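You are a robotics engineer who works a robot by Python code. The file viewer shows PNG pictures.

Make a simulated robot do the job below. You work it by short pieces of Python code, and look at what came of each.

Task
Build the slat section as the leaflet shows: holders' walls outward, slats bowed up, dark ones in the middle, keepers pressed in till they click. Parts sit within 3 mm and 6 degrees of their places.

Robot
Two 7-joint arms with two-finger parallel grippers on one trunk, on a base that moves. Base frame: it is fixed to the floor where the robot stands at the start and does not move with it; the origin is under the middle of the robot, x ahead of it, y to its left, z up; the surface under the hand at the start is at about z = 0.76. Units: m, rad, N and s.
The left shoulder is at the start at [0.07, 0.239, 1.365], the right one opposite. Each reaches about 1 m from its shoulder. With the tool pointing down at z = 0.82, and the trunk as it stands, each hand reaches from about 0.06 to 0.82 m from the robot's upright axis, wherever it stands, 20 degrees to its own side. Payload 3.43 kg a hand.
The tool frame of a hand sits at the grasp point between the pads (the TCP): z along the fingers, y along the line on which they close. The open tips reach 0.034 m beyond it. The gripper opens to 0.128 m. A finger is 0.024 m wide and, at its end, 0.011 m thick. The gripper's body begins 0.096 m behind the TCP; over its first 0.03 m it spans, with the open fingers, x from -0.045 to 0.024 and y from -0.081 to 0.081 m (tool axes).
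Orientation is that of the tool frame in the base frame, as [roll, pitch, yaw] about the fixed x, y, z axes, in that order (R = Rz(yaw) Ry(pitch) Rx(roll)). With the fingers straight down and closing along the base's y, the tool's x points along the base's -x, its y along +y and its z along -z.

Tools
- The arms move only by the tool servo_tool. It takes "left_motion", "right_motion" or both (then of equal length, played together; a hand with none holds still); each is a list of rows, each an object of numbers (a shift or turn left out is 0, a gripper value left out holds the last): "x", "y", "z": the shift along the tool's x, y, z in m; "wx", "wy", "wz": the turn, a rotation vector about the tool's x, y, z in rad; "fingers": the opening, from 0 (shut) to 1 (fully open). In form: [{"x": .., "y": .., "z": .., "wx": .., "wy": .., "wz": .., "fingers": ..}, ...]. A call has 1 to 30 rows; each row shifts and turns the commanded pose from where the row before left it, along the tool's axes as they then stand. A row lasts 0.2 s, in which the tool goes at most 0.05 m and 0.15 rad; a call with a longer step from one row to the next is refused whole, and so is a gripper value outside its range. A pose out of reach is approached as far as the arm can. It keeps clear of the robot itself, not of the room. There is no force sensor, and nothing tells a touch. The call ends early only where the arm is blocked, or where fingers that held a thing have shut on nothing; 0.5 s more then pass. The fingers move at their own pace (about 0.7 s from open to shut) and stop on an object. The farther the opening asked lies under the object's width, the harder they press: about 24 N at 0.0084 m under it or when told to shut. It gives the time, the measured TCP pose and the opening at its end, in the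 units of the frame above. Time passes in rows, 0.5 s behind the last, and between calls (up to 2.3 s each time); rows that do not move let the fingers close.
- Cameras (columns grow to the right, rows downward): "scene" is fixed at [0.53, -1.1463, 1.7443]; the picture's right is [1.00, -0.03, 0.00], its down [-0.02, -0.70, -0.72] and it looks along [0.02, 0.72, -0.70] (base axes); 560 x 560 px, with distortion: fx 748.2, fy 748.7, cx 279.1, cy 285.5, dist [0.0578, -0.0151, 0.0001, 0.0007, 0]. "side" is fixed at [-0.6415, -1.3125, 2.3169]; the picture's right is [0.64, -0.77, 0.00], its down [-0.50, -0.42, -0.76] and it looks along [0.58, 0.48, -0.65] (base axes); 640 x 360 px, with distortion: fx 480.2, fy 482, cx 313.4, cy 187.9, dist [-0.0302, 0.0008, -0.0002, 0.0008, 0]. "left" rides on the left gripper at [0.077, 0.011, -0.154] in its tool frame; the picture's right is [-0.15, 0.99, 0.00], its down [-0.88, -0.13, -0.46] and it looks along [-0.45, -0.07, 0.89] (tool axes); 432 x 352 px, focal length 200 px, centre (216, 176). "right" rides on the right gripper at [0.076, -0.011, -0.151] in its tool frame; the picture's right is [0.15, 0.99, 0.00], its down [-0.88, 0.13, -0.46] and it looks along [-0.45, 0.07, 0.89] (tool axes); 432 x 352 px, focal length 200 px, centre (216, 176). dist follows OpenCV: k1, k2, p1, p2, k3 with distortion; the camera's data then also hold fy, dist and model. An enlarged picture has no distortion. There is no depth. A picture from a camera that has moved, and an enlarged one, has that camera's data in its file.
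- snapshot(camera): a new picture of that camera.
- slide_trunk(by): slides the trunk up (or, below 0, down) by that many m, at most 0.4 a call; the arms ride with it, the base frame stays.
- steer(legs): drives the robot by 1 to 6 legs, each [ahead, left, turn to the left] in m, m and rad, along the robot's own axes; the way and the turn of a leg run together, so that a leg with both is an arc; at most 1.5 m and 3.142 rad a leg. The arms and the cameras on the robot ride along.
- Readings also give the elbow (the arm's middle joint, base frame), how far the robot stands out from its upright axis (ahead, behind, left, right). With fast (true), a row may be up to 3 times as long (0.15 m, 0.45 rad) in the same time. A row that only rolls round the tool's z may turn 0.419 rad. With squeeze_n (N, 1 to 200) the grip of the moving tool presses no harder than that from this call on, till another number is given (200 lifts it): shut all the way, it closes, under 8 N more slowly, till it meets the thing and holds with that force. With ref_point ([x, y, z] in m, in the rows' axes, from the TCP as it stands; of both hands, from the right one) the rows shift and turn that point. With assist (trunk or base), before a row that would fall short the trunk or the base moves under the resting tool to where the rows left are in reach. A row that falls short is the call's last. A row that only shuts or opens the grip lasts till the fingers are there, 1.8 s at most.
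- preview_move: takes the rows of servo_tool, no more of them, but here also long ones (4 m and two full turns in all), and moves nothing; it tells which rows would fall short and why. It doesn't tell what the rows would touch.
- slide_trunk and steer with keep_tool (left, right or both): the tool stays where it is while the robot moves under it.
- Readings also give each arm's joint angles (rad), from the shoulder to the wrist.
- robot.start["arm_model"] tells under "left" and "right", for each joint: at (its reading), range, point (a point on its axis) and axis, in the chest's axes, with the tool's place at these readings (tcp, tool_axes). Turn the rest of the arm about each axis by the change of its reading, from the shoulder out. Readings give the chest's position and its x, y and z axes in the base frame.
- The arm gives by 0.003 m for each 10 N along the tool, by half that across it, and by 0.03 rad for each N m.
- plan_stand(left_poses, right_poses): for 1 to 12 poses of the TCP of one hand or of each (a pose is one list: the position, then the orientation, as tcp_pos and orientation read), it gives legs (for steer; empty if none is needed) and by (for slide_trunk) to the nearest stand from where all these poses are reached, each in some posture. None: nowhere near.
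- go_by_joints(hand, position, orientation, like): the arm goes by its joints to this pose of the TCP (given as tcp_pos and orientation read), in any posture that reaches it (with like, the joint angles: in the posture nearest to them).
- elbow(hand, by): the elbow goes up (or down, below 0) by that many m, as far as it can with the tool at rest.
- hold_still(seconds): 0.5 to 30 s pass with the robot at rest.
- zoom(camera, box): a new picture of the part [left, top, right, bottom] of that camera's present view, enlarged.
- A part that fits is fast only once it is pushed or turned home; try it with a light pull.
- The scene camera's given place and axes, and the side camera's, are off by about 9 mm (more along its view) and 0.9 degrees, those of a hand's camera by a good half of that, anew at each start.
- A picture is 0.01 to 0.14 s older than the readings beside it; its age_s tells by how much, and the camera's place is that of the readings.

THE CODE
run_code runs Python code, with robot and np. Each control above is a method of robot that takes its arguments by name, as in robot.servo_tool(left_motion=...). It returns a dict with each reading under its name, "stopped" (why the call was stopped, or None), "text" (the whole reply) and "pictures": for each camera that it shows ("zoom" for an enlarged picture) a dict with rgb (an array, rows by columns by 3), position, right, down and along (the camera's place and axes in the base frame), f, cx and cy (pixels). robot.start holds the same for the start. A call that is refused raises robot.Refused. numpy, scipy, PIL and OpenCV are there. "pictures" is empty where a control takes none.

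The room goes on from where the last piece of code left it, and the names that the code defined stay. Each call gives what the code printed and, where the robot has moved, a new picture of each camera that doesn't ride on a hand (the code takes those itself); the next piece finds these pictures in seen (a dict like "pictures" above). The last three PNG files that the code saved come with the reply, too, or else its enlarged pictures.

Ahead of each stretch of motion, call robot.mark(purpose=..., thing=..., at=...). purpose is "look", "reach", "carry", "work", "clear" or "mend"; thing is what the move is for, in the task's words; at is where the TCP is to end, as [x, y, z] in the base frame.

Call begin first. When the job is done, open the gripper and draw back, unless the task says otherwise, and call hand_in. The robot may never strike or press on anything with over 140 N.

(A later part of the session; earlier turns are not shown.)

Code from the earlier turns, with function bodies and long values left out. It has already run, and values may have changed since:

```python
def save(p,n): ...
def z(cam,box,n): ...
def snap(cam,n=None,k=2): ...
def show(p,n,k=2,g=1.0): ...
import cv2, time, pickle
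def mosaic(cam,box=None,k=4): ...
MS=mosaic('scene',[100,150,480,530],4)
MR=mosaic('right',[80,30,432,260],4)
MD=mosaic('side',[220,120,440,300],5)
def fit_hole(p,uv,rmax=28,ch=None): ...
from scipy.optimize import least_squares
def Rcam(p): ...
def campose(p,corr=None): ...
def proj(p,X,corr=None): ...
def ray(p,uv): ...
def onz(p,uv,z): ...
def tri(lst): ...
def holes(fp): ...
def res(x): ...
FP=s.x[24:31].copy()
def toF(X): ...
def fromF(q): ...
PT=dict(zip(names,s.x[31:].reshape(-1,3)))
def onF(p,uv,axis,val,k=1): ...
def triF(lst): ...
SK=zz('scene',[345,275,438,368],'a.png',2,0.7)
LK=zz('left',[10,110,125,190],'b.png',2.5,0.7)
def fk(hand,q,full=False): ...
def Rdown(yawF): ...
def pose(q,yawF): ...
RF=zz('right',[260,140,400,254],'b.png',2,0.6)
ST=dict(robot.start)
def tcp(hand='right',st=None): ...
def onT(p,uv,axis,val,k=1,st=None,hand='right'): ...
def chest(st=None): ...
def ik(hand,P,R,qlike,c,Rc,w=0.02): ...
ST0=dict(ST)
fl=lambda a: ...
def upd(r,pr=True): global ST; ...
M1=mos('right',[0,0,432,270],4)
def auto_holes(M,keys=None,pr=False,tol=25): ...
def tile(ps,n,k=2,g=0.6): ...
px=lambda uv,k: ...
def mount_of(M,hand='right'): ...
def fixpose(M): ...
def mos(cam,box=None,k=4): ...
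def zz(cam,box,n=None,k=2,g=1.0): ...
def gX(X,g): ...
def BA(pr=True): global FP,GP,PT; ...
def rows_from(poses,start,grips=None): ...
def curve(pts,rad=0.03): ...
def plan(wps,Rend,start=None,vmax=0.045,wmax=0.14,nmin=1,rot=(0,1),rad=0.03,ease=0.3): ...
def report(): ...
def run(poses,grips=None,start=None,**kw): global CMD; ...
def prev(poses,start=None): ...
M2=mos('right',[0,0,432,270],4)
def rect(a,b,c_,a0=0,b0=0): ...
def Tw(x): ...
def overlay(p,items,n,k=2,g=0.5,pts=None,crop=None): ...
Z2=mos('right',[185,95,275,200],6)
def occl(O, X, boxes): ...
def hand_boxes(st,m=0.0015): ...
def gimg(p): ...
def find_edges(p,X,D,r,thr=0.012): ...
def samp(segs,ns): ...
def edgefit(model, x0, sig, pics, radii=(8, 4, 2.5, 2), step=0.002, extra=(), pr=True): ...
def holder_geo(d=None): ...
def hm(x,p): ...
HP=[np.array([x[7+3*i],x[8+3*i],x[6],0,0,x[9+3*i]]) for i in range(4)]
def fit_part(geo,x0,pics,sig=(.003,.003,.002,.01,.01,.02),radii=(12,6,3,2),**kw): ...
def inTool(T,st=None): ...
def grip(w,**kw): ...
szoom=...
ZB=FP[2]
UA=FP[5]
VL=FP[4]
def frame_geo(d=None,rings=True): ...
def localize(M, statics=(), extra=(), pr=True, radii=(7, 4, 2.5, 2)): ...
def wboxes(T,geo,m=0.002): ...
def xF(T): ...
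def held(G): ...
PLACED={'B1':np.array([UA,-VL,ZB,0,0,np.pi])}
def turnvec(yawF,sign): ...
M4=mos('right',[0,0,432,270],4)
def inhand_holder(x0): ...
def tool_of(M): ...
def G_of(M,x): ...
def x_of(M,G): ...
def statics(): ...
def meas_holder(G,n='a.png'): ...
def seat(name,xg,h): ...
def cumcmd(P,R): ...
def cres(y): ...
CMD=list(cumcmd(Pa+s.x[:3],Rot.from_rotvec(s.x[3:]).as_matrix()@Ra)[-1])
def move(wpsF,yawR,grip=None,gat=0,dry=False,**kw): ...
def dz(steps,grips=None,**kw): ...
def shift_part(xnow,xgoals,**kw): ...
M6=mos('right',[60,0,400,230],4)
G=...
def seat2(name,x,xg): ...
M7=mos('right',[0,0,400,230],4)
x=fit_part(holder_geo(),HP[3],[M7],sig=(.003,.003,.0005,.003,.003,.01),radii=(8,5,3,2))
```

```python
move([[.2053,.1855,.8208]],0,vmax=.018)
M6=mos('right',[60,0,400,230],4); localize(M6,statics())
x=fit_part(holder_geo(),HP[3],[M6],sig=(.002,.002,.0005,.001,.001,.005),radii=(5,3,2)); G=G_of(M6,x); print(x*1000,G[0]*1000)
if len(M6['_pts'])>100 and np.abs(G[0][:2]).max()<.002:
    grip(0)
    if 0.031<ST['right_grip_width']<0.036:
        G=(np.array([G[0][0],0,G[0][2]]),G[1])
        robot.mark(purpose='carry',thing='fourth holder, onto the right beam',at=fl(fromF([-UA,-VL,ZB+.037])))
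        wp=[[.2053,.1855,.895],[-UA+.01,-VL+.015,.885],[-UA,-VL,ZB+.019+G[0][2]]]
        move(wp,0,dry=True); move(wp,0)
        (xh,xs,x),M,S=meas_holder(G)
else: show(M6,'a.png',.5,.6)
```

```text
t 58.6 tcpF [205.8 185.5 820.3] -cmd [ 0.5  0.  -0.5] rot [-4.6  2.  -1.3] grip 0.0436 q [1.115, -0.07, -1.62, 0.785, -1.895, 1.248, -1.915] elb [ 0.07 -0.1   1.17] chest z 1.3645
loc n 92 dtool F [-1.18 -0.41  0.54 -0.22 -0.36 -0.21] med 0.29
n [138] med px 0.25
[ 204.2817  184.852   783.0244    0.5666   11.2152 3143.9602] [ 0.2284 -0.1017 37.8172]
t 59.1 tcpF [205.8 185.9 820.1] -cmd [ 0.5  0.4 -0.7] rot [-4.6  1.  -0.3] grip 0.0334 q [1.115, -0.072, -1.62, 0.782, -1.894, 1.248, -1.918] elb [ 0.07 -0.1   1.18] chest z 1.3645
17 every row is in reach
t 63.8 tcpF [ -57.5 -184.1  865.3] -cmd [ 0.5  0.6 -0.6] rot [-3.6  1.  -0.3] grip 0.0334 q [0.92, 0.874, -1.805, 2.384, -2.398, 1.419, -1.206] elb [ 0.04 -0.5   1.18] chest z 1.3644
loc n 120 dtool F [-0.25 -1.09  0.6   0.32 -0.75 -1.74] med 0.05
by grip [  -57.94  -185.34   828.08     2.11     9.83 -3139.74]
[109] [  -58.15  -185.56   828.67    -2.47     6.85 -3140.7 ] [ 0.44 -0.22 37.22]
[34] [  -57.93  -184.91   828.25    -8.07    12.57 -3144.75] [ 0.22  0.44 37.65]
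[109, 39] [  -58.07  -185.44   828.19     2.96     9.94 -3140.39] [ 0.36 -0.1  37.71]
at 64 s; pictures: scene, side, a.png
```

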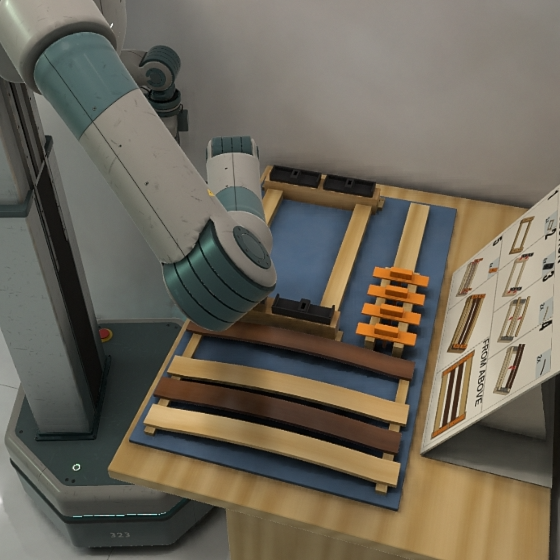

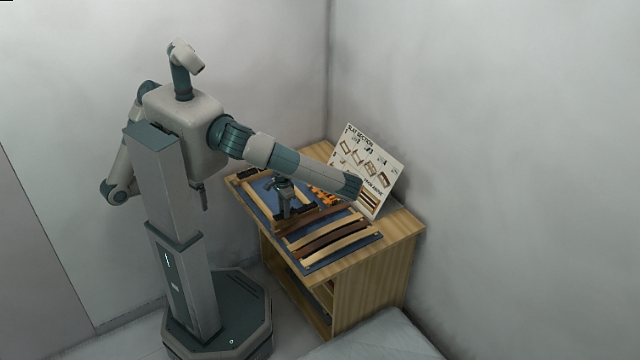

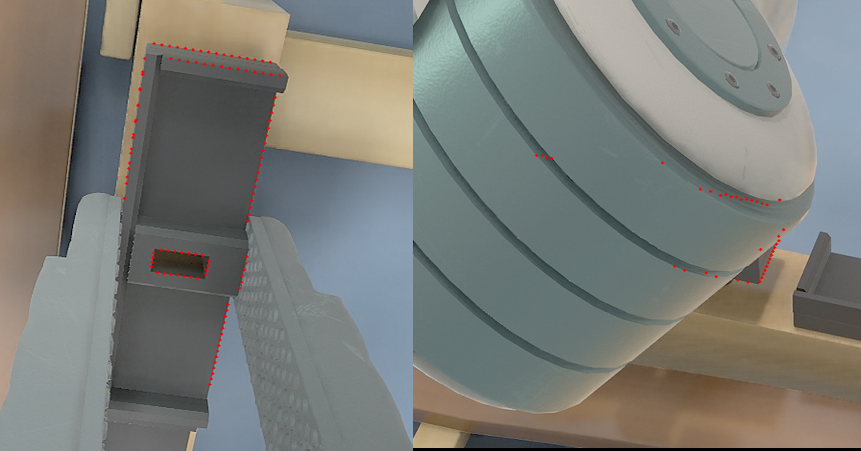

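```python
D=szoom(xh[:3],cam='side'); auto_holes(D)
x=fit_part(holder_geo(),xh,[M,D],sig=(.001,.001,.001,.005,.02,.01),radii=(4,3,2)); print(x*1000)
if np.abs(x[:2]-xh[:2]).max()<.0006:
    seat2('fourth holder',np.array([-.0581,-.1854,.8283,0,0,np.pi]),[-UA,-VL,ZB,0,0,np.pi])
    (xh,xs,x),M,S=meas_holder(G,None)
    D=szoom(xh[:3],cam='side'); print(fit_part(holder_geo(),xh,[M,D],sig=(.001,.001,.001,.005,.02,.01),radii=(4,3,2))*1000)
show(D,'a.png',1.2,.6)
```

```text
n [103, 76] med px 0.225
[  -57.8649  -185.295    827.2314     3.79       2.5757 -3140.9005]
t 65.4 tcpF [ -57.3 -184.5  848.7] -cmd [ 0.4 -0.5 -0.9] rot [-4.6  1.  -0.3] grip 0.0334 q [0.897, 0.864, -1.812, 2.346, -2.423, 1.395, -1.216] elb [ 0.03 -0.5   1.17] chest z 1.3643
t 66.2 tcpF [ -57.  -184.4  846.4] -cmd [ 0.8 -0.3  6.8] rot [-3.6  1.  -0.3] grip 0.0334 q [0.892, 0.866, -1.812, 2.335, -2.426, 1.386, -1.222] elb [ 0.03 -0.5   1.17] chest z 1.3654
loc n 113 dtool F [-0.54 -0.3   0.53  0.42 -1.09 -2.18] med 0.02
by grip [  -57.71  -184.82   809.11     2.21     9.49 -3140.19]
[100] [  -57.89  -185.01   809.6     -0.37     5.4  -3141.84] [ 0.41 -0.19 37.32]
[48] [  -57.57  -184.58   809.32     5.51     1.52 -3145.52] [ 0.08  0.24 37.61]
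[101, 46] [  -57.67  -184.92   809.2      2.36    -0.44 -3142.15] [ 0.19 -0.1  37.73]
n [94, 74] med px 0.205
[  -57.6539  -184.7453   808.318      7.1992     1.4531 -3141.5888]
at 66 s; pictures: scene, side, a.png
```

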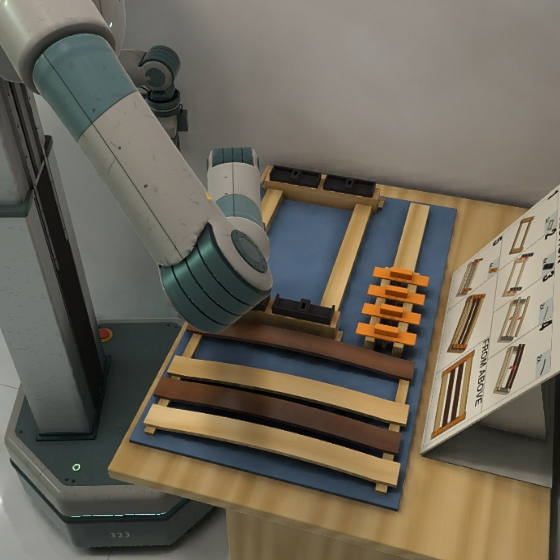

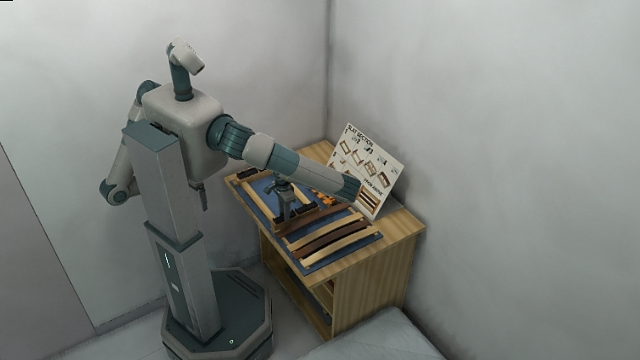

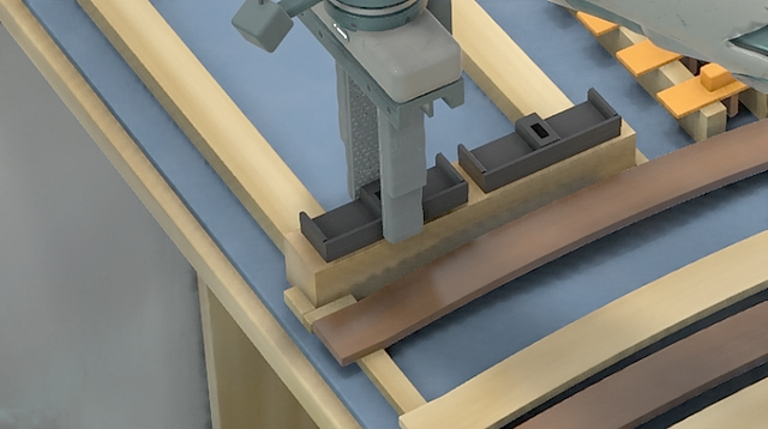

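```python
PLACED['B0']=np.array([-UA,-VL,ZB,0,0,np.pi])
SD=np.array([0.1965,0.0187,0.008,0.016,0.015,0.012,0.0075,0.004,0.0])
def slat_geo(d=None):
    d=SD if d is None else d; L,W,T=d[:3]
    ka=np.array([0,.04,.08,.12,.143,.166,L]); kz=np.r_[d[3:9],0]
    a=np.r_[-ka[:0:-1],ka]; z_=np.r_[kz[:0:-1],kz]; segs=[];bx=[]
    for i in range(len(a)-1):
        for s in(-1,1):
            for t in(0,T): segs.append(((a[i],s*W,z_[i]+t),(a[i+1],s*W,z_[i+1]+t)))
        for j in range(3):
            a0,a1=a[i]+(a[i+1]-a[i])*np.array([j,j+1])/3; z0,z1=z_[i]+(z_[i+1]-z_[i])*np.array([j,j+1])/3
            bx.append(((a0-1e-4*(a0>-L+.001),-W,max(z0,z1)),(a1+1e-4*(a1<L-.001),W,min(z0,z1)+T)))
    for s in(-1,1):
        for t in(0,T): segs.append(((s*L,-W,t),(s*L,W,t)))
    return segs,bx
SP=[]
for i in range(4):
    c4=np.array([toF(PT[f's{i}{k}']) for k in 'abcd']); m=c4.mean(0); d=(c4[2]+c4[3]-c4[0]-c4[1])/2
    SP.append(np.array([m[0],m[1],.7785,0,0,np.arctan2(d[1],d[0])])); print(m*1000,np.linalg.norm(d))
print([onF(MS,a,1,SP[0][1]-.0187)*1000 for a in [(660,1173),(660,1184),(176,1090),(176,1100),(240,1105),(1110,1322)]])
def sm(x,p): return [Tw([x[10+3*i],x[11+3*i],x[9],0,0,x[12+3*i]])+slat_geo(x[:9]) for i in range(4)]
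x0=np.r_[SD,.7785,np.concatenate([s_[[0,1,5]] for s_ in SP])]
t=time.time(); x=edgefit(sm,x0,[.002,.001,.001]+[.004]*5+[.001,.002]+[.002,.002,.01]*4,[MS,MR,M1,MD],radii=(6,4,3,2),step=.008,extra=wboxes(Tw([0,0,ZB,0,0,0]),frame_geo())); print(x[:10]*1000); print(x[10:].reshape(4,3)*1000,time.time()-t)
SD=x[:9].copy(); SP=[np.array([x[10+3*i],x[11+3*i],x[9],0,0,x[12+3*i]]) for i in range(4)]
overlay(MS,[],'a.png',0.9,.8,pts=MS['_pts'],crop=[150,630,1300,1400]);
```

```text
[  73.681  -440.1591  785.7262] 0.393419875644053
[  66.5059 -386.2875  786.2274] 0.3929551091126526
[  69.6362 -334.2502  785.8771] 0.39327289246119096
[  64.5603 -240.1407  786.2946] 0.3931925551410771
[array([  73.8969, -458.8591,  808.4625]), array([  73.788 , -458.8591,  801.3078]), array([-123.0236, -458.8591,  783.2119]), array([-123.9789, -458.8591,  776.2606]), array([ -96.1481, -458.8591,  783.9355]), array([ 244.3526, -458.8591,  784.6629])]
n [691, 342, 492, 578] med px 0.235
[196.9606  18.8691   7.3214  12.2641  11.5483   9.4198   5.928    3.0439   0.1067 779.2251]
[[  73.6828 -440.3697    5.2262]
 [  66.4618 -386.1013   -0.265 ]
 [  69.7213 -334.4113   18.3882]
 [  64.5847 -240.066    -0.1194]] 9.965276956558228
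at 66 s; pictures: a.png
```

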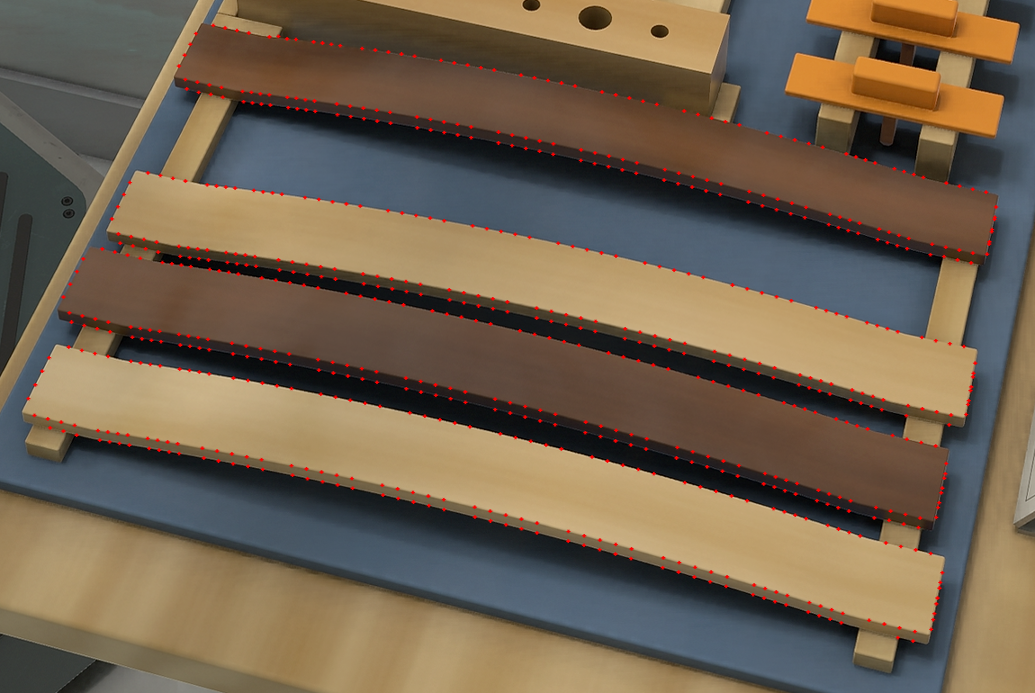

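```python
print('finger profile',[(onT(RF,a,0,0.012,2,ST0)[1:]*1000-[64,0]).round(1).tolist() for a in [(157,141),(190,141),(215,153),(240,180),(260,207),(300,250),(325,268),(357,275),(430,355),(590,520)]])
robot.mark(purpose='clear',thing='fourth holder',at=fl(fromF([-UA,-VL,.877])))
dz([.0065]); grip(.044); dz([.008,.013,.010])
robot.mark(purpose='reach',thing='first light slat',at=fl(fromF([SP[0][0],SP[0][1],.822])))
move([[SP[0][0]-.008,SP[0][1]+.016,.877],[SP[0][0],SP[0][1],.848]],SP[0][5],rad=.05)
LOOSE={0,1,2,3}; SPL={}
def statics(skip=None): return [Tw(v)+holder_geo() for k,v in PLACED.items()]+[Tw(SP[i])+slat_geo() for i in LOOSE if i!=skip]+[Tw(v)+slat_geo() for v in SPL.values()]
def over_slat(i,n='a.png'):
    M=mos('right',[0,0,432,230],4); localize(M,statics(i)); 
    if n: show(M,n,0.4,0.7)
    x=fit_part(slat_geo(),SP[i],[M],sig=(.0003,.003,.0003,.002,.002,.01),radii=(8,5,3,2),step=.004); G=G_of(M,x); print('slat',x*1000,'G',G[0]*1000,'tool-cmd',(toF(tool_of(M)[0])-toF(CMD[0]))*1000); return M,x,G
M,x,G=over_slat(0)
```

```text
finger profile [[-0.0, 31.9], [6.7, 34.3], [9.7, 30.2], [10.0, 19.3], [9.3, 9.1], [9.8, -4.9], [11.3, -9.9], [15.7, -10.7], [15.6, -31.4], [16.5, -62.6]]
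t 66.7 tcpF [ -57.  -184.4  846.4] -cmd [ 0.8 -0.3  0.3] rot [-3.6  1.  -0.3] grip 0.0334 q [0.892, 0.866, -1.812, 2.34, -2.428, 1.389, -1.22] elb [ 0.03 -0.5   1.17] chest z 1.3658
t 67.2 tcpF [ -58.  -186.4  846. ] -cmd [-0.2 -2.3 -0.1] rot [-1.6 -7.  -1.3] grip 0.0437 q [0.888, 0.867, -1.813, 2.342, -2.442, 1.389, -1.216] elb [ 0.03 -0.5   1.17] chest z 1.3661
t 68.3 tcpF [ -57.9 -184.3  875.5] -cmd [-0.2 -0.2 -1.6] rot [-0.6 -6.  -1.3] grip 0.0437 q [0.927, 0.881, -1.789, 2.412, -2.391, 1.442, -1.197] elb [ 0.04 -0.5   1.18] chest z 1.3661
t 70.8 tcpF [  73.  -442.4  847.4] -cmd [-0.7 -2.  -0.6] rot [ 0.4 -3.   0.5] grip 0.0437 q [0.991, 1.415, -1.794, 1.993, -2.065, 0.908, -2.08] elb [-0.08 -0.65  1.31] chest z 1.3647
loc n 544 dtool F [ 0.36  0.48  2.35 -1.97 -0.27  0.39] med 0.13
n [145] med px 0.04
slat [  73.6924 -440.7672  781.2356    9.9313   -0.4165    4.989 ] G [-0.0967  1.2146 68.5137] tool-cmd [-0.3036 -1.5072  1.7504]
at 71 s; pictures: scene, side, a.png
```

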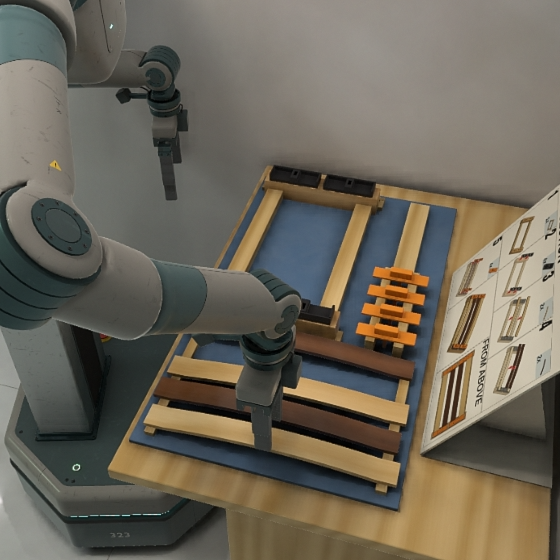

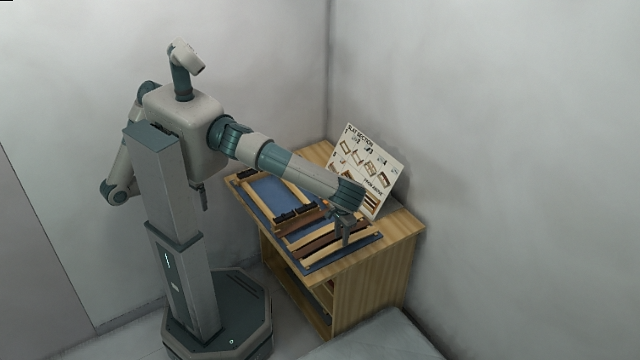

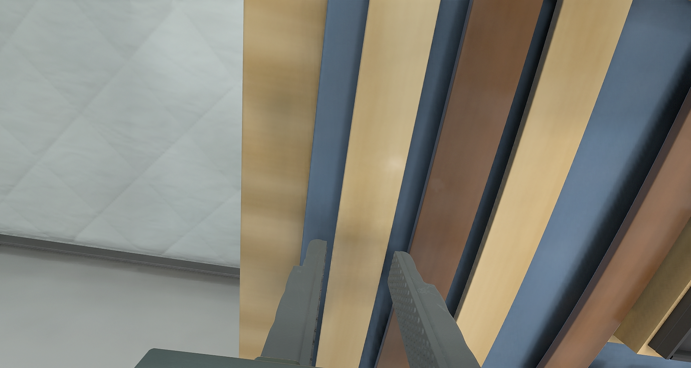

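```python
UP=0.028; ZT=ZB+.0166; ZF=ZB+.008
def pick_slat(i,G,name,ut,dy=0.0):
    P,R=CMD; tg=toF(P+R@np.array([G[0][0],G[0][1]+dy,G[0][2]-.043]))
    move([[tg[0],tg[1],toF(P)[2]-.008],tg],R,vmax=.012,rad=.003)
    M,x,G=over_slat(i,None)
    if abs(tcp()[0][2]-CMD[0][2])>.003 or abs(G[0][1]+dy)>.002: print('off'); show(M,'a.png',.6,.7); return None
    grip(0)
    if not .034<ST['right_grip_width']<.0395: print('bad grip'); return None
    M,x,G=over_slat(i,None)
    robot.mark(purpose='carry',thing=name+', into the holders',at=fl(fromF([ut,0,ZF+G[0][2]])))
    P,R=CMD; up=[(P+[0,0,d],R) for d in(.008,.026,.048)]; p0=toF(P); zc=.852+G[0][2]
    d=np.array([ut,0])-p0[:2]; d/=np.linalg.norm(d)
    ps=up+plan([fromF(np.r_[p0[:2]+d*.01,zc]),fromF([ut-d[0]*.012,-d[1]*.012,zc]),fromF([ut,0,ZT+.005+G[0][2]])],Rdown(-np.pi/2),up[-1],wmax=.145,ease=.2,rad=.04)
    prev(ps); run(ps); return G
G=pick_slat(0,G,'first light slat',UA+UP); LOOSE.discard(0)
def meas_slat(G,n='a.png',use=None):
    M=mos('right',[0,0,432,230],4); localize(M,statics(),extra=wboxes(held(G),slat_geo())); x0=x_of(M,G); print('by grip',(x0*1000).round(2))
    V=[szoom([x0[0],s_*VL,ZT],cam=c_) for c_ in('scene','side') for s_ in(1,-1)]
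    ex=[b for T in statics() for b in wboxes(T[:2],T[2:],0)]+arm_boxes()
    out=[]
    for pics in([M],[M]+V[:2],[M]+V[2:],[M]+V):
        x=fit_part(slat_geo(),x0,pics,sig=(.002,.002,.001,.01,.01,.005),radii=(5,3,2),step=.003,pr=False,extra=ex); print([len(p['_pts']) for p in pics],(x*1000).round(2)); out.append(x)
    if n:
        ims=[overlay(p,[],None,1,pts=p['_pts'],crop=[130,150,430,410]) for p in V[:2]]+[overlay(p,[],None,2,pts=p['_pts'],crop=[245,115,395,245]) for p in V[2:]]
        tile(ims,n,1,1); overlay(M,[],'b.png',.45,.7,pts=M['_pts'])
    return out,M,V
def arm_boxes():
    c,Rc=chest(); P,R,pts,ax=fk('right',ST['right_joint angles'],True); pts=[c+Rc@p for p in pts]; Pt,Rt=tcp(); B=[]
    for a,b,r in((pts[1],pts[3],.062),(pts[3],pts[5],.055),(pts[5],Pt+Rt@[0,0,-.14],.048)):
        z_=(b-a)/np.linalg.norm(b-a); x_=np.cross(z_,np.array([.53,-1.146,1.744])-a); x_/=np.linalg.norm(x_)
        B.append((a,np.c_[x_,np.cross(z_,x_),z_],(-r,-r*.8,-r),(r,r*.8,np.linalg.norm(b-a)+r)))
    B.append((Pt,Rt,(.04,-.04,-.2),(.11,.01,-.14)))
    return B
if G is not None: out,M,V=meas_slat(G)
```

```text
t 72.0 tcpF [  75.1 -440.6  822.7] -cmd [ 1.3 -1.4  0.2] rot [ 0.6 -3.   2.5] grip 0.0437 q [1.004, 1.367, -1.866, 1.939, -2.093, 0.852, -2.051] elb [-0.06 -0.64  1.29] chest z 1.3652
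loc n 427 dtool F [-0.18  1.01  0.98 -1.74  1.28 -0.89] med 0.14
n [131] med px 0.025
slat [  73.6818 -440.7617  780.647     1.63      0.0527    5.2762] G [ 1.299  -1.156  43.0276] tool-cmd [ 1.1261 -0.3939  1.1891]
t 73.1 tcpF [  75.5 -440.7  822.6] -cmd [ 1.8 -1.6  0.1] rot [ 0.6 -2.   1.5] grip 0.0376 q [1.004, 1.367, -1.864, 1.937, -2.089, 0.85, -2.054] elb [-0.06 -0.64  1.29] chest z 1.3652
loc n 433 dtool F [-0.1   0.93  1.1  -1.25  0.16 -0.41] med 0.13
n [96] med px 0.02
slat [  73.6765 -439.9381  780.7964    9.8288    0.3324    5.5461] G [ 1.8466 -0.1085 42.903 ] tool-cmd [ 1.6704 -0.6359  1.2162]
17 every row is in reach
t 77.0 tcpF [ 85.1   0.1 871.6] -cmd [-0.8  0.1 -2. ] rot [4.  1.6 6.5] grip 0.0376 q [1.0, 0.482, -1.525, 1.845, -2.119, 1.492, 0.099] elb [ 0.09 -0.34  1.15] chest z 1.3641
loc n 95 dtool F [-1.36 -0.37 -0.07  0.24 -0.19  0.62] med 0.01
by grip [   83.6      1.72   828.64     6.41    -9.04 -1564.45]
[0] [   83.6      1.72   828.64     6.41    -9.04 -1564.45]
[0, 0, 117] [   86.99     2.48   840.68    70.9    -25.28 -1580.05]
[0, 117, 208] [   85.26     2.49   828.24     8.89    -3.56 -1564.49]
[0, 0, 123, 117, 208] [   84.71     1.26   829.39     6.49    -9.14 -1566.43]
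at 77 s; pictures: scene, side, a.png, b.png
```

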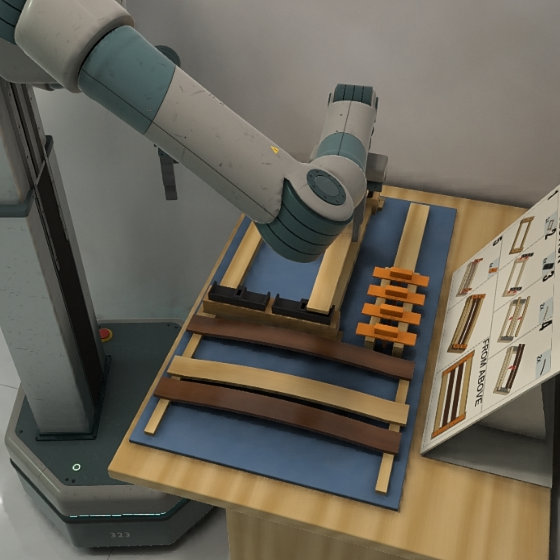

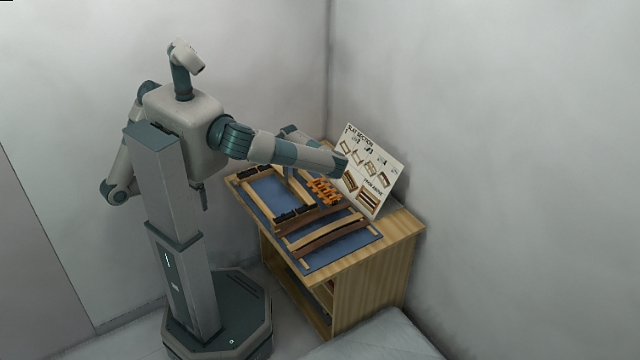

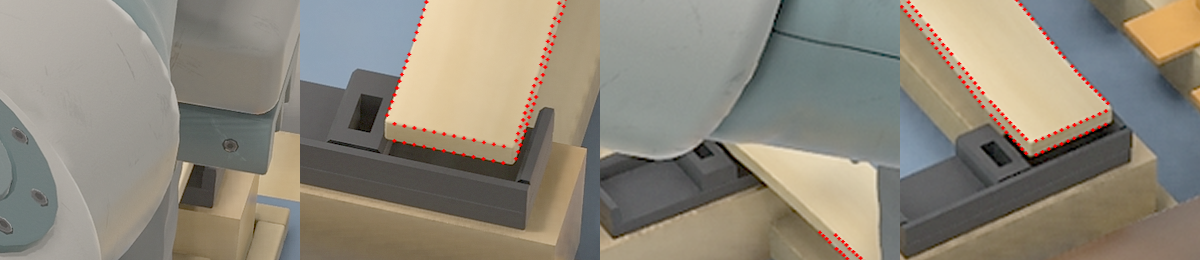

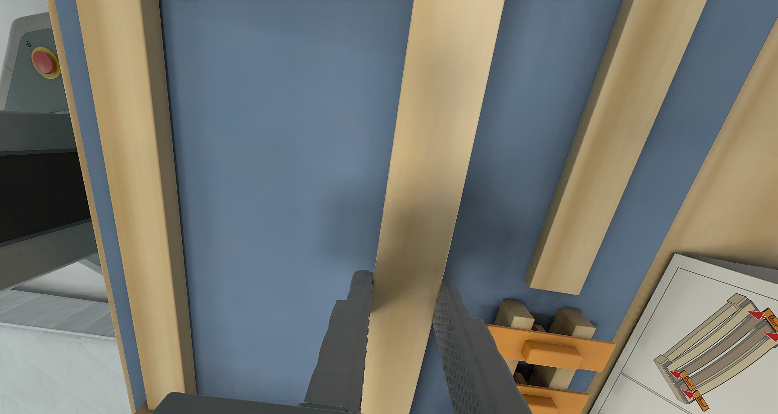

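```python
KD=np.array([.0497,.0133,.003,.0195,.006,.0165])
def keeper_geo(d=None):
    L,W,T,a,b,H=KD if d is None else d
    sh=lambda segs,m:[(np.array(p)+m*(np.array(q)-p)/np.linalg.norm(np.subtract(q,p)),np.array(q)-m*(np.array(q)-p)/np.linalg.norm(np.subtract(q,p))) for p,q in segs]
    return sh(rect(L,W,T)+rect(L,W,0),.001),[((-L,-W,0),(L,W,T)),((-a-.001,-b-.001,T),(a+.001,b+.001,H+.001))]
KP=[np.array([.2046,-.1887+i*.0489,.8012,0,0,0]) for i in range(4)]
localize(M4,[Tw(HP[i])+holder_geo() for i in(2,3)])
def km(x,p): return [Tw([x[4+3*i],x[5+3*i],x[3],0,0,x[6+3*i]])+keeper_geo(np.r_[x[:3],KD[3:]]) for i in range(4)]
x=edgefit(km,np.r_[KD[:3],.8012,np.concatenate([k[[0,1,5]] for k in KP])],[.001,.001,.0003,.002]+[.002,.002,.01]*4,[SK,LK,M2,M4,M1],radii=(5,3,2,2),step=.003); print(x[:4]*1000); print(x[4:].reshape(4,3)*1000)
KD[:3]=x[:3]; KP=[np.array([x[4+3*i],x[5+3*i],x[3],0,0,x[6+3*i]]) for i in range(4)]
KLOOSE={0,1,2,3}; KPL={}
def statics(skip=None,kskip=None): return [Tw(v)+holder_geo() for k,v in PLACED.items()]+[Tw(SP[i])+slat_geo() for i in LOOSE if i!=skip]+[Tw(v)+slat_geo() for v in SPL.values()]+[Tw(KP[i])+keeper_geo() for i in KLOOSE if i!=kskip]+[Tw(v)+keeper_geo() for v in KPL.values()]
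_occl=occl
def occl(O,X,boxes):
    return _occl(O,X,[b for b in boxes if not(np.all((O-b[0])@b[1]>np.array(b[2]))and np.all((O-b[0])@b[1]<np.array(b[3])))])
def register(p,extra=(),near=None,rad=.09):
    X=[];D=[];B=[]
    for j,(P,R,segs,bx) in enumerate([Tw([0,0,FP[2],0,0,0])+frame_geo()]+statics()):
        B+=[(P,R,lo,hi) for lo,hi in bx]
        if j<5: a,d=samp(segs,[int(np.clip(np.linalg.norm(np.subtract(*s_))/.002,4,30)) for s_ in segs]); X.append(P+a@R.T); D.append(d@R.T)
    X=np.vstack(X);D=np.vstack(D); k=np.linalg.norm(X-fromF(near),axis=1)<rad; X=X[k];D=D[k]; tot=np.zeros(2)
    vis=~occl(campose(p)[0],X,B+hand_boxes(p['st'])+list(extra))
    for r in(3,2,2):
        e,nv,ok,st_=find_edges(p,X,D,r,thr=.02); ok&=vis
        if ok.sum()<15: return None
        d=((e-proj(p,X))*nv).sum(1)[ok]; s=least_squares(lambda y:np.r_[(nv[ok]@y-d)/.4,y/1.5],[0,0],loss='cauchy'); p['cx']+=s.x[0]; p['cy']+=s.x[1]; tot+=s.x
    return tot.round(2).tolist()
def meas_slat(G,n='a.png'):
    M=mos('right',[0,0,432,230],4); localize(M,statics(),extra=wboxes(held(G),slat_geo())); x0=x_of(M,G); print('by grip',(x0*1000).round(2))
    V=[szoom([x0[0],s_*VL,ZT],cam=c_) for c_ in('scene','side') for s_ in(1,-1)]
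    ab=arm_boxes(); print('reg',[register(p,ab+wboxes(Tw(x0),slat_geo()),[x0[0],s_*VL,ZT]) for p,s_ in zip(V,(1,-1,1,-1))])
    ex=[b for T in statics() for b in wboxes(T[:2],T[2:],0)]+ab
    x=fit_part(slat_geo(),x0,[M]+V,sig=(.002,.002,.001,.01,.01,.005),radii=(6,4,3,2),step=.003,extra=ex); print((x*1000).round(2))
    T=Tw(x); print('ends',[(toF(T[0]+T[1]@[s_*.185,0,0])*1000).round(1) for s_ in(1,-1)])
    if n:
        ims=[overlay(p,[],None,1,pts=p['_pts'],crop=[130,150,430,410]) for p in V[:2]]+[overlay(p,[],None,2,pts=p['_pts'],crop=[245,115,395,245]) for p in V[2:]]
        tile(ims,n,1,1)
    return x,M,V
x,M,V=meas_slat(G)
# pocket edges on the holder seen from above earlier
print('pocket',[(onF(Z2,a,2,zz_,2)-HP[0][:3])[:2].round(4)*1000 for a,zz_ in [((560,232),.7986),((500,600),.7915),((400,1055),.7915),((381,380),.7986),((460,770),.7986)]])
```

```text
loc n 216 dtool F [-0.14 -0.93 -0.74 -3.   -0.22 -1.33] med 0.13
n [299, 327, 315, 214, 150] med px 0.27
[ 49.9575  12.9284   2.6172 801.8075]
[[ 204.7655 -188.9072   -0.0162]
 [ 204.7506 -139.9375   -1.068 ]
 [ 204.7451  -90.9685   -0.9575]
 [ 204.7139  -42.0149   -0.8141]]
loc n 151 dtool F [-1.31 -0.45  1.73  1.19 -5.64  0.13] med 0.01
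by grip [   83.89     1.68   830.44     7.35   -14.49 -1564.92]
reg [None, [1.05, 0.26], [-0.12, 0.33], [0.41, 0.3]]
n [131, 0, 122, 124, 214] med px 0.24
[   84.       1.27   830.48    10.96    -7.98 -1563.72]
ends [array([  85.3, -183.7,  828.5]), array([ 82.7, 186.3, 832.5])]
pocket [array([-47.5,   1.6]), array([-8.4,  3.3]), array([47.5,  1.9]), array([-30.9, -13.1]), array([8.5, 1.9])]
at 77 s; pictures: a.png
```

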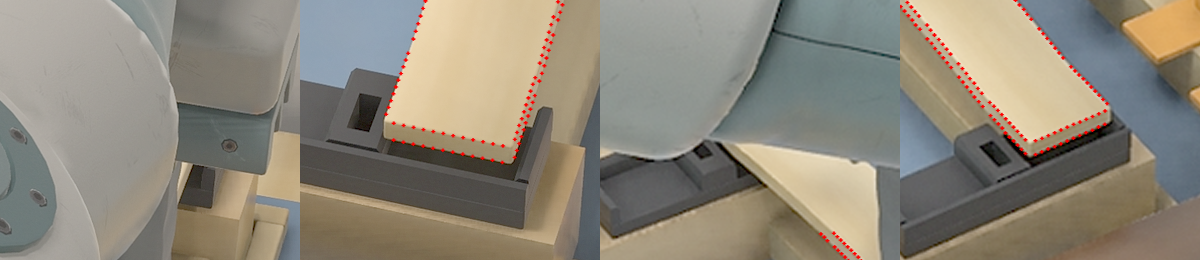

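```python
G=G_of(M,x); x[4]=0
shift_part(x,[[.0858,-.0001,ZT+.0012,0,0,-np.pi/2]],nmin=3)
x,M,V=meas_slat(G)
```

```text
t 77.8 tcpF [ 87.   -1.5 868.8] -cmd [-0.7 -0.6 -1.1] rot [ 1.  -0.6  5.6] grip 0.0376 q [0.998, 0.476, -1.529, 1.831, -2.121, 1.497, 0.101] elb [ 0.09 -0.34  1.15] chest z 1.3641
loc n 149 dtool F [-0.87  0.09  1.06  1.13 -5.03  0.56] med 0.01
by grip [   86.36    -0.31   826.99    -3.11    -9.62 -1571.3 ]
reg [None, [1.13, 0.28], [0.28, -0.12], [0.37, 0.05]]
n [133, 0, 124, 129, 224] med px 0.24
[   86.39    -0.21   826.67    -2.98   -10.45 -1571.25]
ends [array([  86.3, -185.2,  827.2]), array([ 86.5, 184.8, 826.1])]
at 78 s; pictures: scene, side, a.png
```

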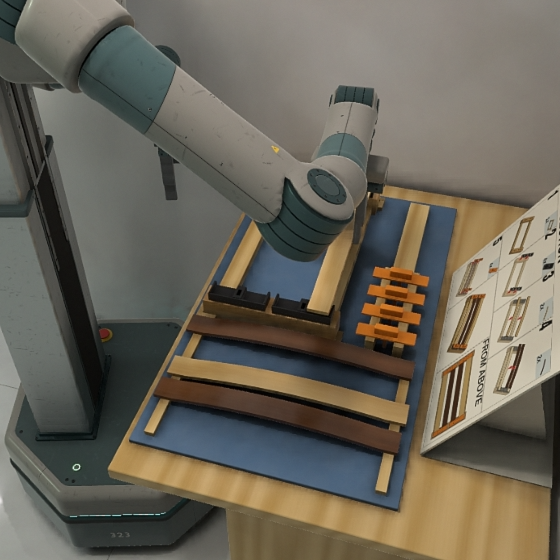

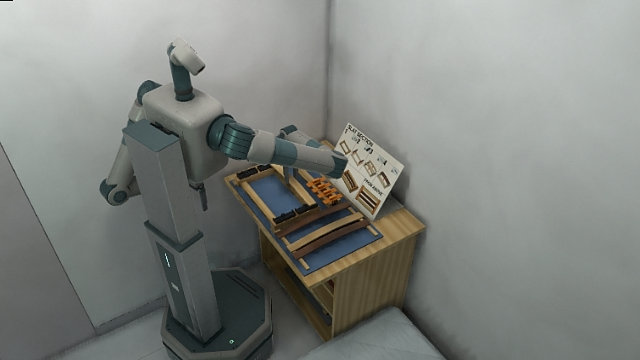

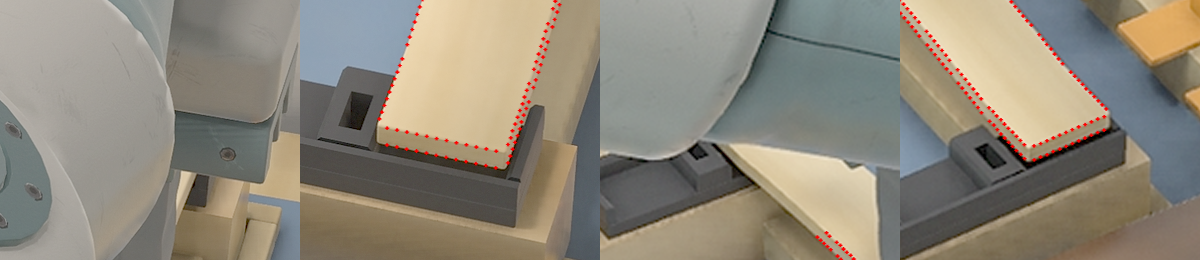

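```python
G=G_of(M,x); x[3:]=[0,0,-np.pi/2]
shift_part(x,[[.0858,-.0001,ZT-.002,0,0,-np.pi/2],[.0858,-.0001,ZF-.0006,0,0,-np.pi/2]],nmin=4,rad=.002)
x,M,V=meas_slat(G)
```

```text
t 79.0 tcpF [ 87.1  -0.9 859.5] -cmd [-0.  -0.1 -0.2] rot [3.  1.6 5.5] grip 0.0376 q [0.986, 0.473, -1.534, 1.813, -2.131, 1.482, 0.094] elb [ 0.09 -0.34  1.15] chest z 1.3641
loc n 147 dtool F [-1.6   0.1   1.3   1.16 -5.67  0.08] med 0.02
by grip [   85.73     0.46   817.61    -0.96    -8.91 -1571.75]
reg [None, [0.75, 0.23], [0.59, 0.05], [0.26, 0.08]]
n [134, 0, 118, 121, 206] med px 0.25
[   85.73     0.79   817.45     3.58    -7.88 -1570.94]
ends [array([  85.7, -184.2,  816.8]), array([ 85.8, 185.8, 818.1])]
at 79 s; pictures: scene, side, a.png
```

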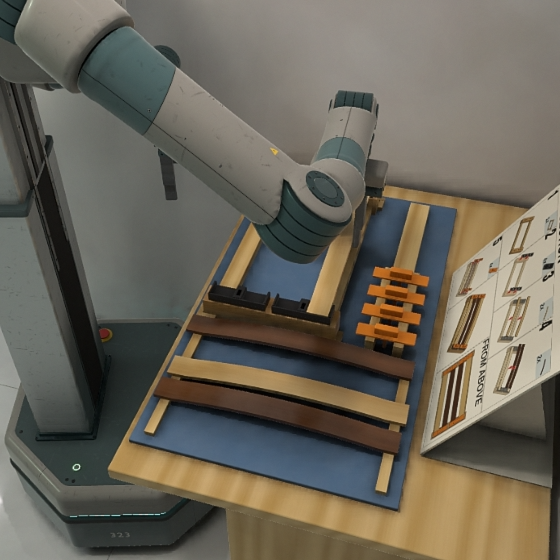

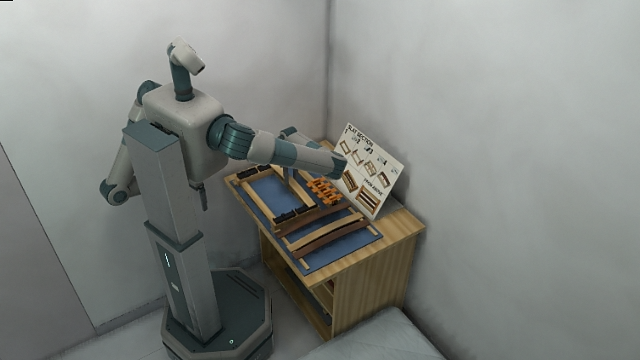

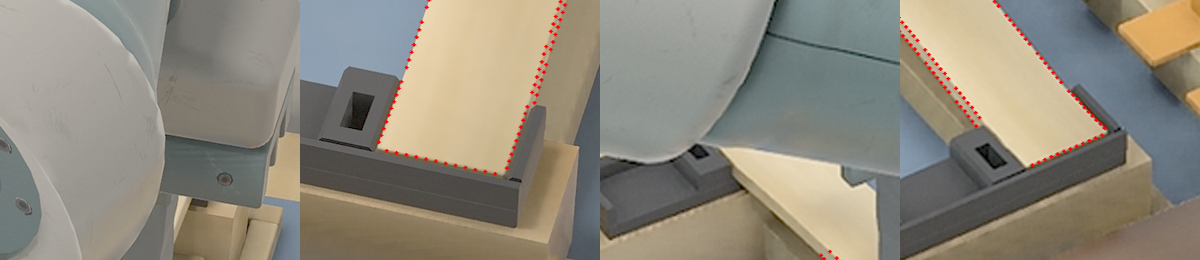

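```python
SPL['L1']=np.array([.0858,0,ZF+.0003,0,0,-np.pi/2])
def leave_slat(name):
    robot.mark(purpose='clear',thing=name,at=fl(CMD[0]+[0,0,.03]))
    grip(.044); dz([.007,.013,.010])
def to_slat(i,name,dv=0.0):
    robot.mark(purpose='reach',thing=name,at=fl(fromF([SP[i][0],SP[i][1],.822])))
    tg=np.array([SP[i][0]-.0008,SP[i][1]+dv+.0006,.848]); p0=toF(CMD[0]); d=(tg-p0)[:2]; d/=np.linalg.norm(d)
    move([np.r_[tg[:2]-d*.008,.886],tg],SP[i][5],rad=.04,ease=.2)
leave_slat('first light slat'); to_slat(2,'second light slat',.0014)
M,x,G=over_slat(2)
tile([szoom([.05,VL,ZT]),szoom([.05,VL,ZT],cam='side')],'b.png',.9,.6)
```

```text
t 79.6 tcpF [ 86.8  -0.5 858.2] -cmd [-0.3  0.3 -1.5] rot [-3.   0.4  8.5] grip 0.0437 q [0.988, 0.471, -1.538, 1.812, -2.133, 1.487, 0.096] elb [ 0.09 -0.33  1.15] chest z 1.3641
t 80.9 tcpF [ 85.8  -0.6 889.4] -cmd [-1.4  0.2 -0.3] rot [-5.   0.4  6.5] grip 0.0437 q [1.023, 0.478, -1.515, 1.864, -2.093, 1.536, 0.12] elb [ 0.09 -0.33  1.16] chest z 1.3641
t 84.3 tcpF [  71.6 -333.2  847.9] -cmd [ 2.6 -0.8 -0.1] rot [-0.6  2.   4.3] grip 0.0437 q [1.072, 1.215, -1.854, 2.086, -2.159, 1.042, -1.794] elb [-0.01 -0.6   1.27] chest z 1.3649
loc n 670 dtool F [-1.59 -0.23  0.83  3.15 -2.08 -3.88] med 0.13
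n [140] med px 0.015
slat [  69.7334 -334.7173  779.7096    2.7475   -0.6004   17.6605] G [ 0.2631 -1.442  69.0172] tool-cmd [ 1.0416 -1.0328  0.7302]
at 84 s; pictures: scene, side, a.png, b.png
```

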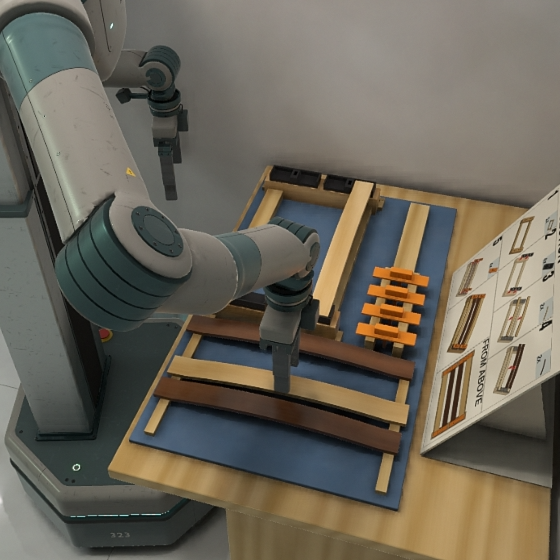

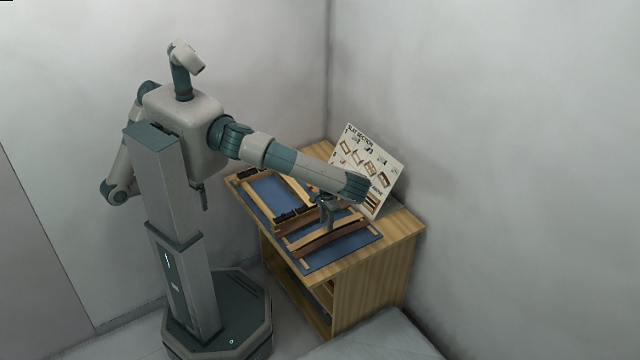

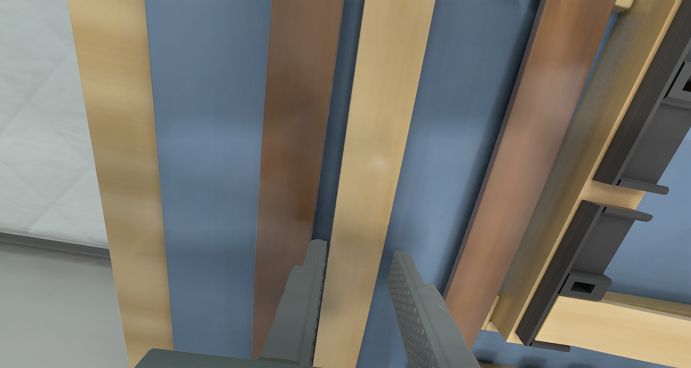

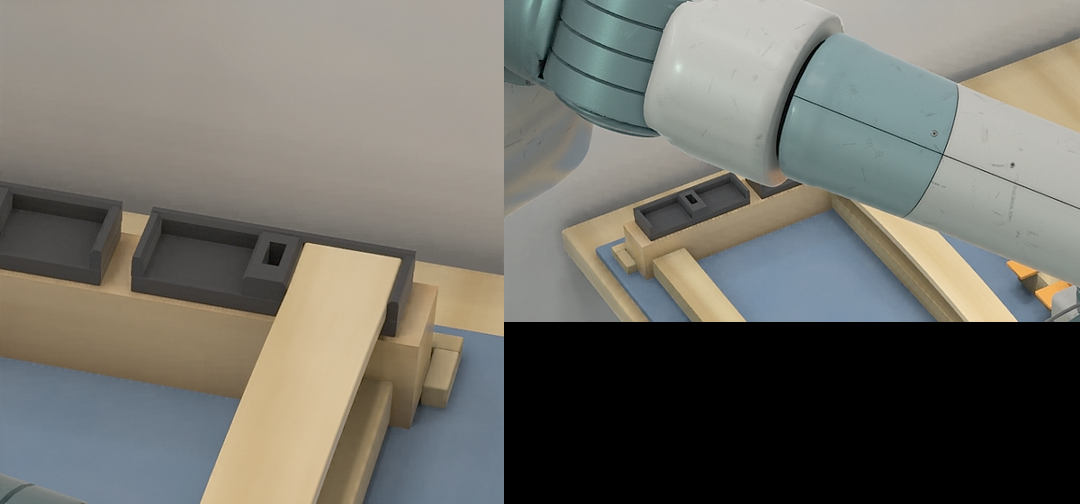

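```python
G=pick_slat(2,G,'second light slat',-UA-UP,dy=.0014)
if G is not None:
    LOOSE.discard(2); x,M,V=meas_slat(G)
```

```text
t 85.6 tcpF [  70.  -332.9  821.1] -cmd [ 1.3 -0.4 -0.9] rot [-2.6  2.   0.3] grip 0.0437 q [1.026, 1.182, -1.861, 2.032, -2.194, 1.0, -1.782] elb [-0.01 -0.59  1.26] chest z 1.3649
loc n 497 dtool F [-0.53 -0.13  1.33  2.66  0.12 -0.02] med 0.13
n [126] med px 0.01
slat [  69.7226 -334.6253  779.7077    1.4461   -0.0288   18.88  ] G [-0.3317 -1.6438 42.7179] tool-cmd [ 0.7897 -0.5312  0.4435]
t 86.1 tcpF [  70.  -332.6  821.1] -cmd [ 1.4 -0.2 -0.9] rot [-0.6  2.   0.3] grip 0.0375 q [1.026, 1.182, -1.861, 2.032, -2.194, 0.998, -1.784] elb [-0.01 -0.59  1.26] chest z 1.3649
loc n 509 dtool F [-0.62 -0.22  1.31  1.89 -0.18 -0.47] med 0.14
n [99] med px 0.02
slat [  69.7042 -332.806   779.8401   10.3396    0.9464   19.868 ] G [-0.3851 -0.0017 42.5684] tool-cmd [ 0.737  -0.407   0.4263]
17 every row is in reach
t 90.3 tcpF [-85.8  -0.3 871.1] -cmd [ 0.1 -0.3 -2.1] rot [-2.   1.6  6.5] grip 0.0374 q [0.792, 0.384, -1.562, 2.178, -2.334, 1.731, 0.454] elb [ 0.04 -0.31  1.08] chest z 1.3647
loc n 288 dtool F [-0.91  0.2   0.48  2.12 -8.27 -0.53] med 0.25
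by grip [  -86.47    -0.51   829.01    -0.86   -15.76 -1563.2 ]
reg [[1.12, -0.14], [0.31, 0.05], [0.01, 0.49], [0.16, 0.79]]
n [134, 0, 53, 140, 209] med px 0.245
[  -86.8     -0.03   829.81     0.15     2.21 -1563.6 ]
ends [array([ -85.5, -185. ,  829.8]), array([-88.1, 185. , 829.8])]
at 90 s; pictures: scene, side, a.png
```

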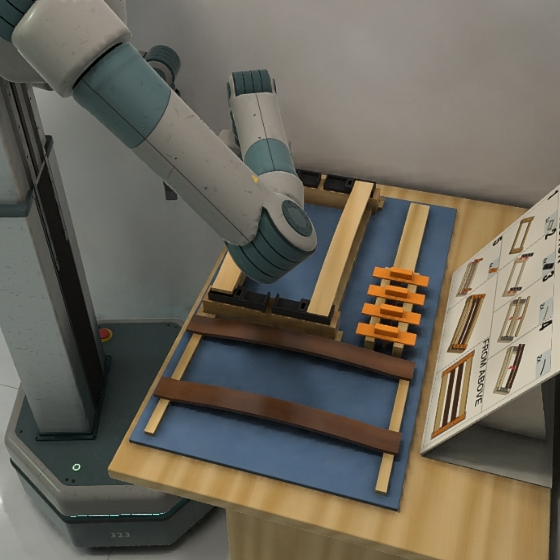

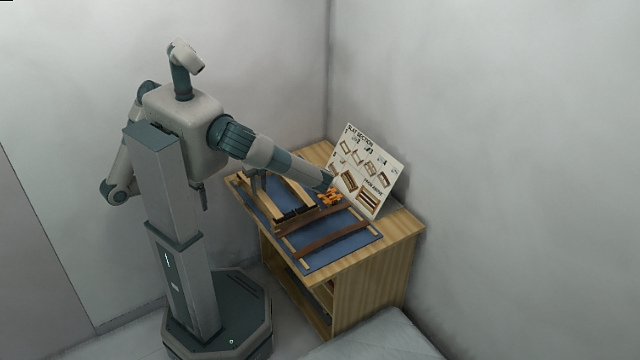

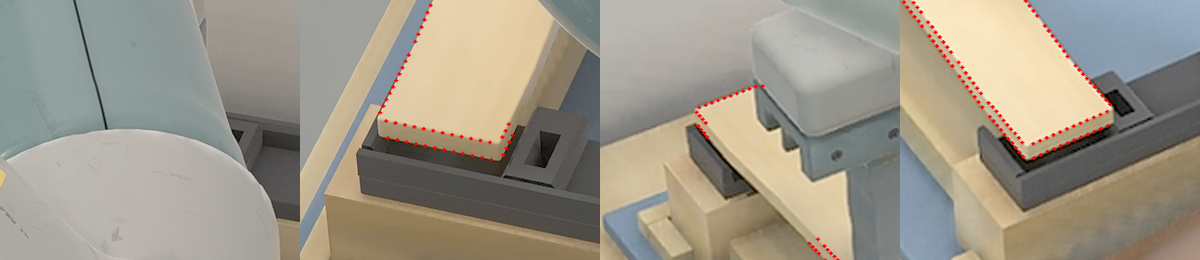

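```python
def lay_slat(x,ut):
    x=x.copy(); x[4]=0
    shift_part(x,[[ut,0,ZT+.0015,0,0,-np.pi/2],[ut,0,ZF-.0006,0,0,-np.pi/2]],nmin=7,rad=.001,rot=(0,.28),ease=.45)
G=G_of(M,x); lay_slat(x,-.0859)
x,M,V=meas_slat(G)
```

```text
t 92.1 tcpF [-85.2  -0.1 859.9] -cmd [-0.1 -0.1  0. ] rot [-1.9 -0.6  4.7] grip 0.0374 q [0.778, 0.389, -1.573, 2.152, -2.356, 1.707, 0.443] elb [ 0.04 -0.31  1.07] chest z 1.3648
loc n 222 dtool F [ 0.02 -0.54 -0.41 -0.45 -3.71  0.11] med 0.23
by grip [  -85.29    -0.66   817.72    -2.33     4.61 -1571.96]
reg [[1.28, 0.34], [0.26, 0.08], [0.37, 0.35], [0.24, 0.7]]
n [124, 0, 23, 109, 173] med px 0.245
[  -85.36    -0.53   817.21     1.07     1.79 -1572.53]
ends [array([ -85.7, -185.5,  817. ]), array([-85. , 184.5, 817.4])]
at 92 s; pictures: scene, side, a.png
```

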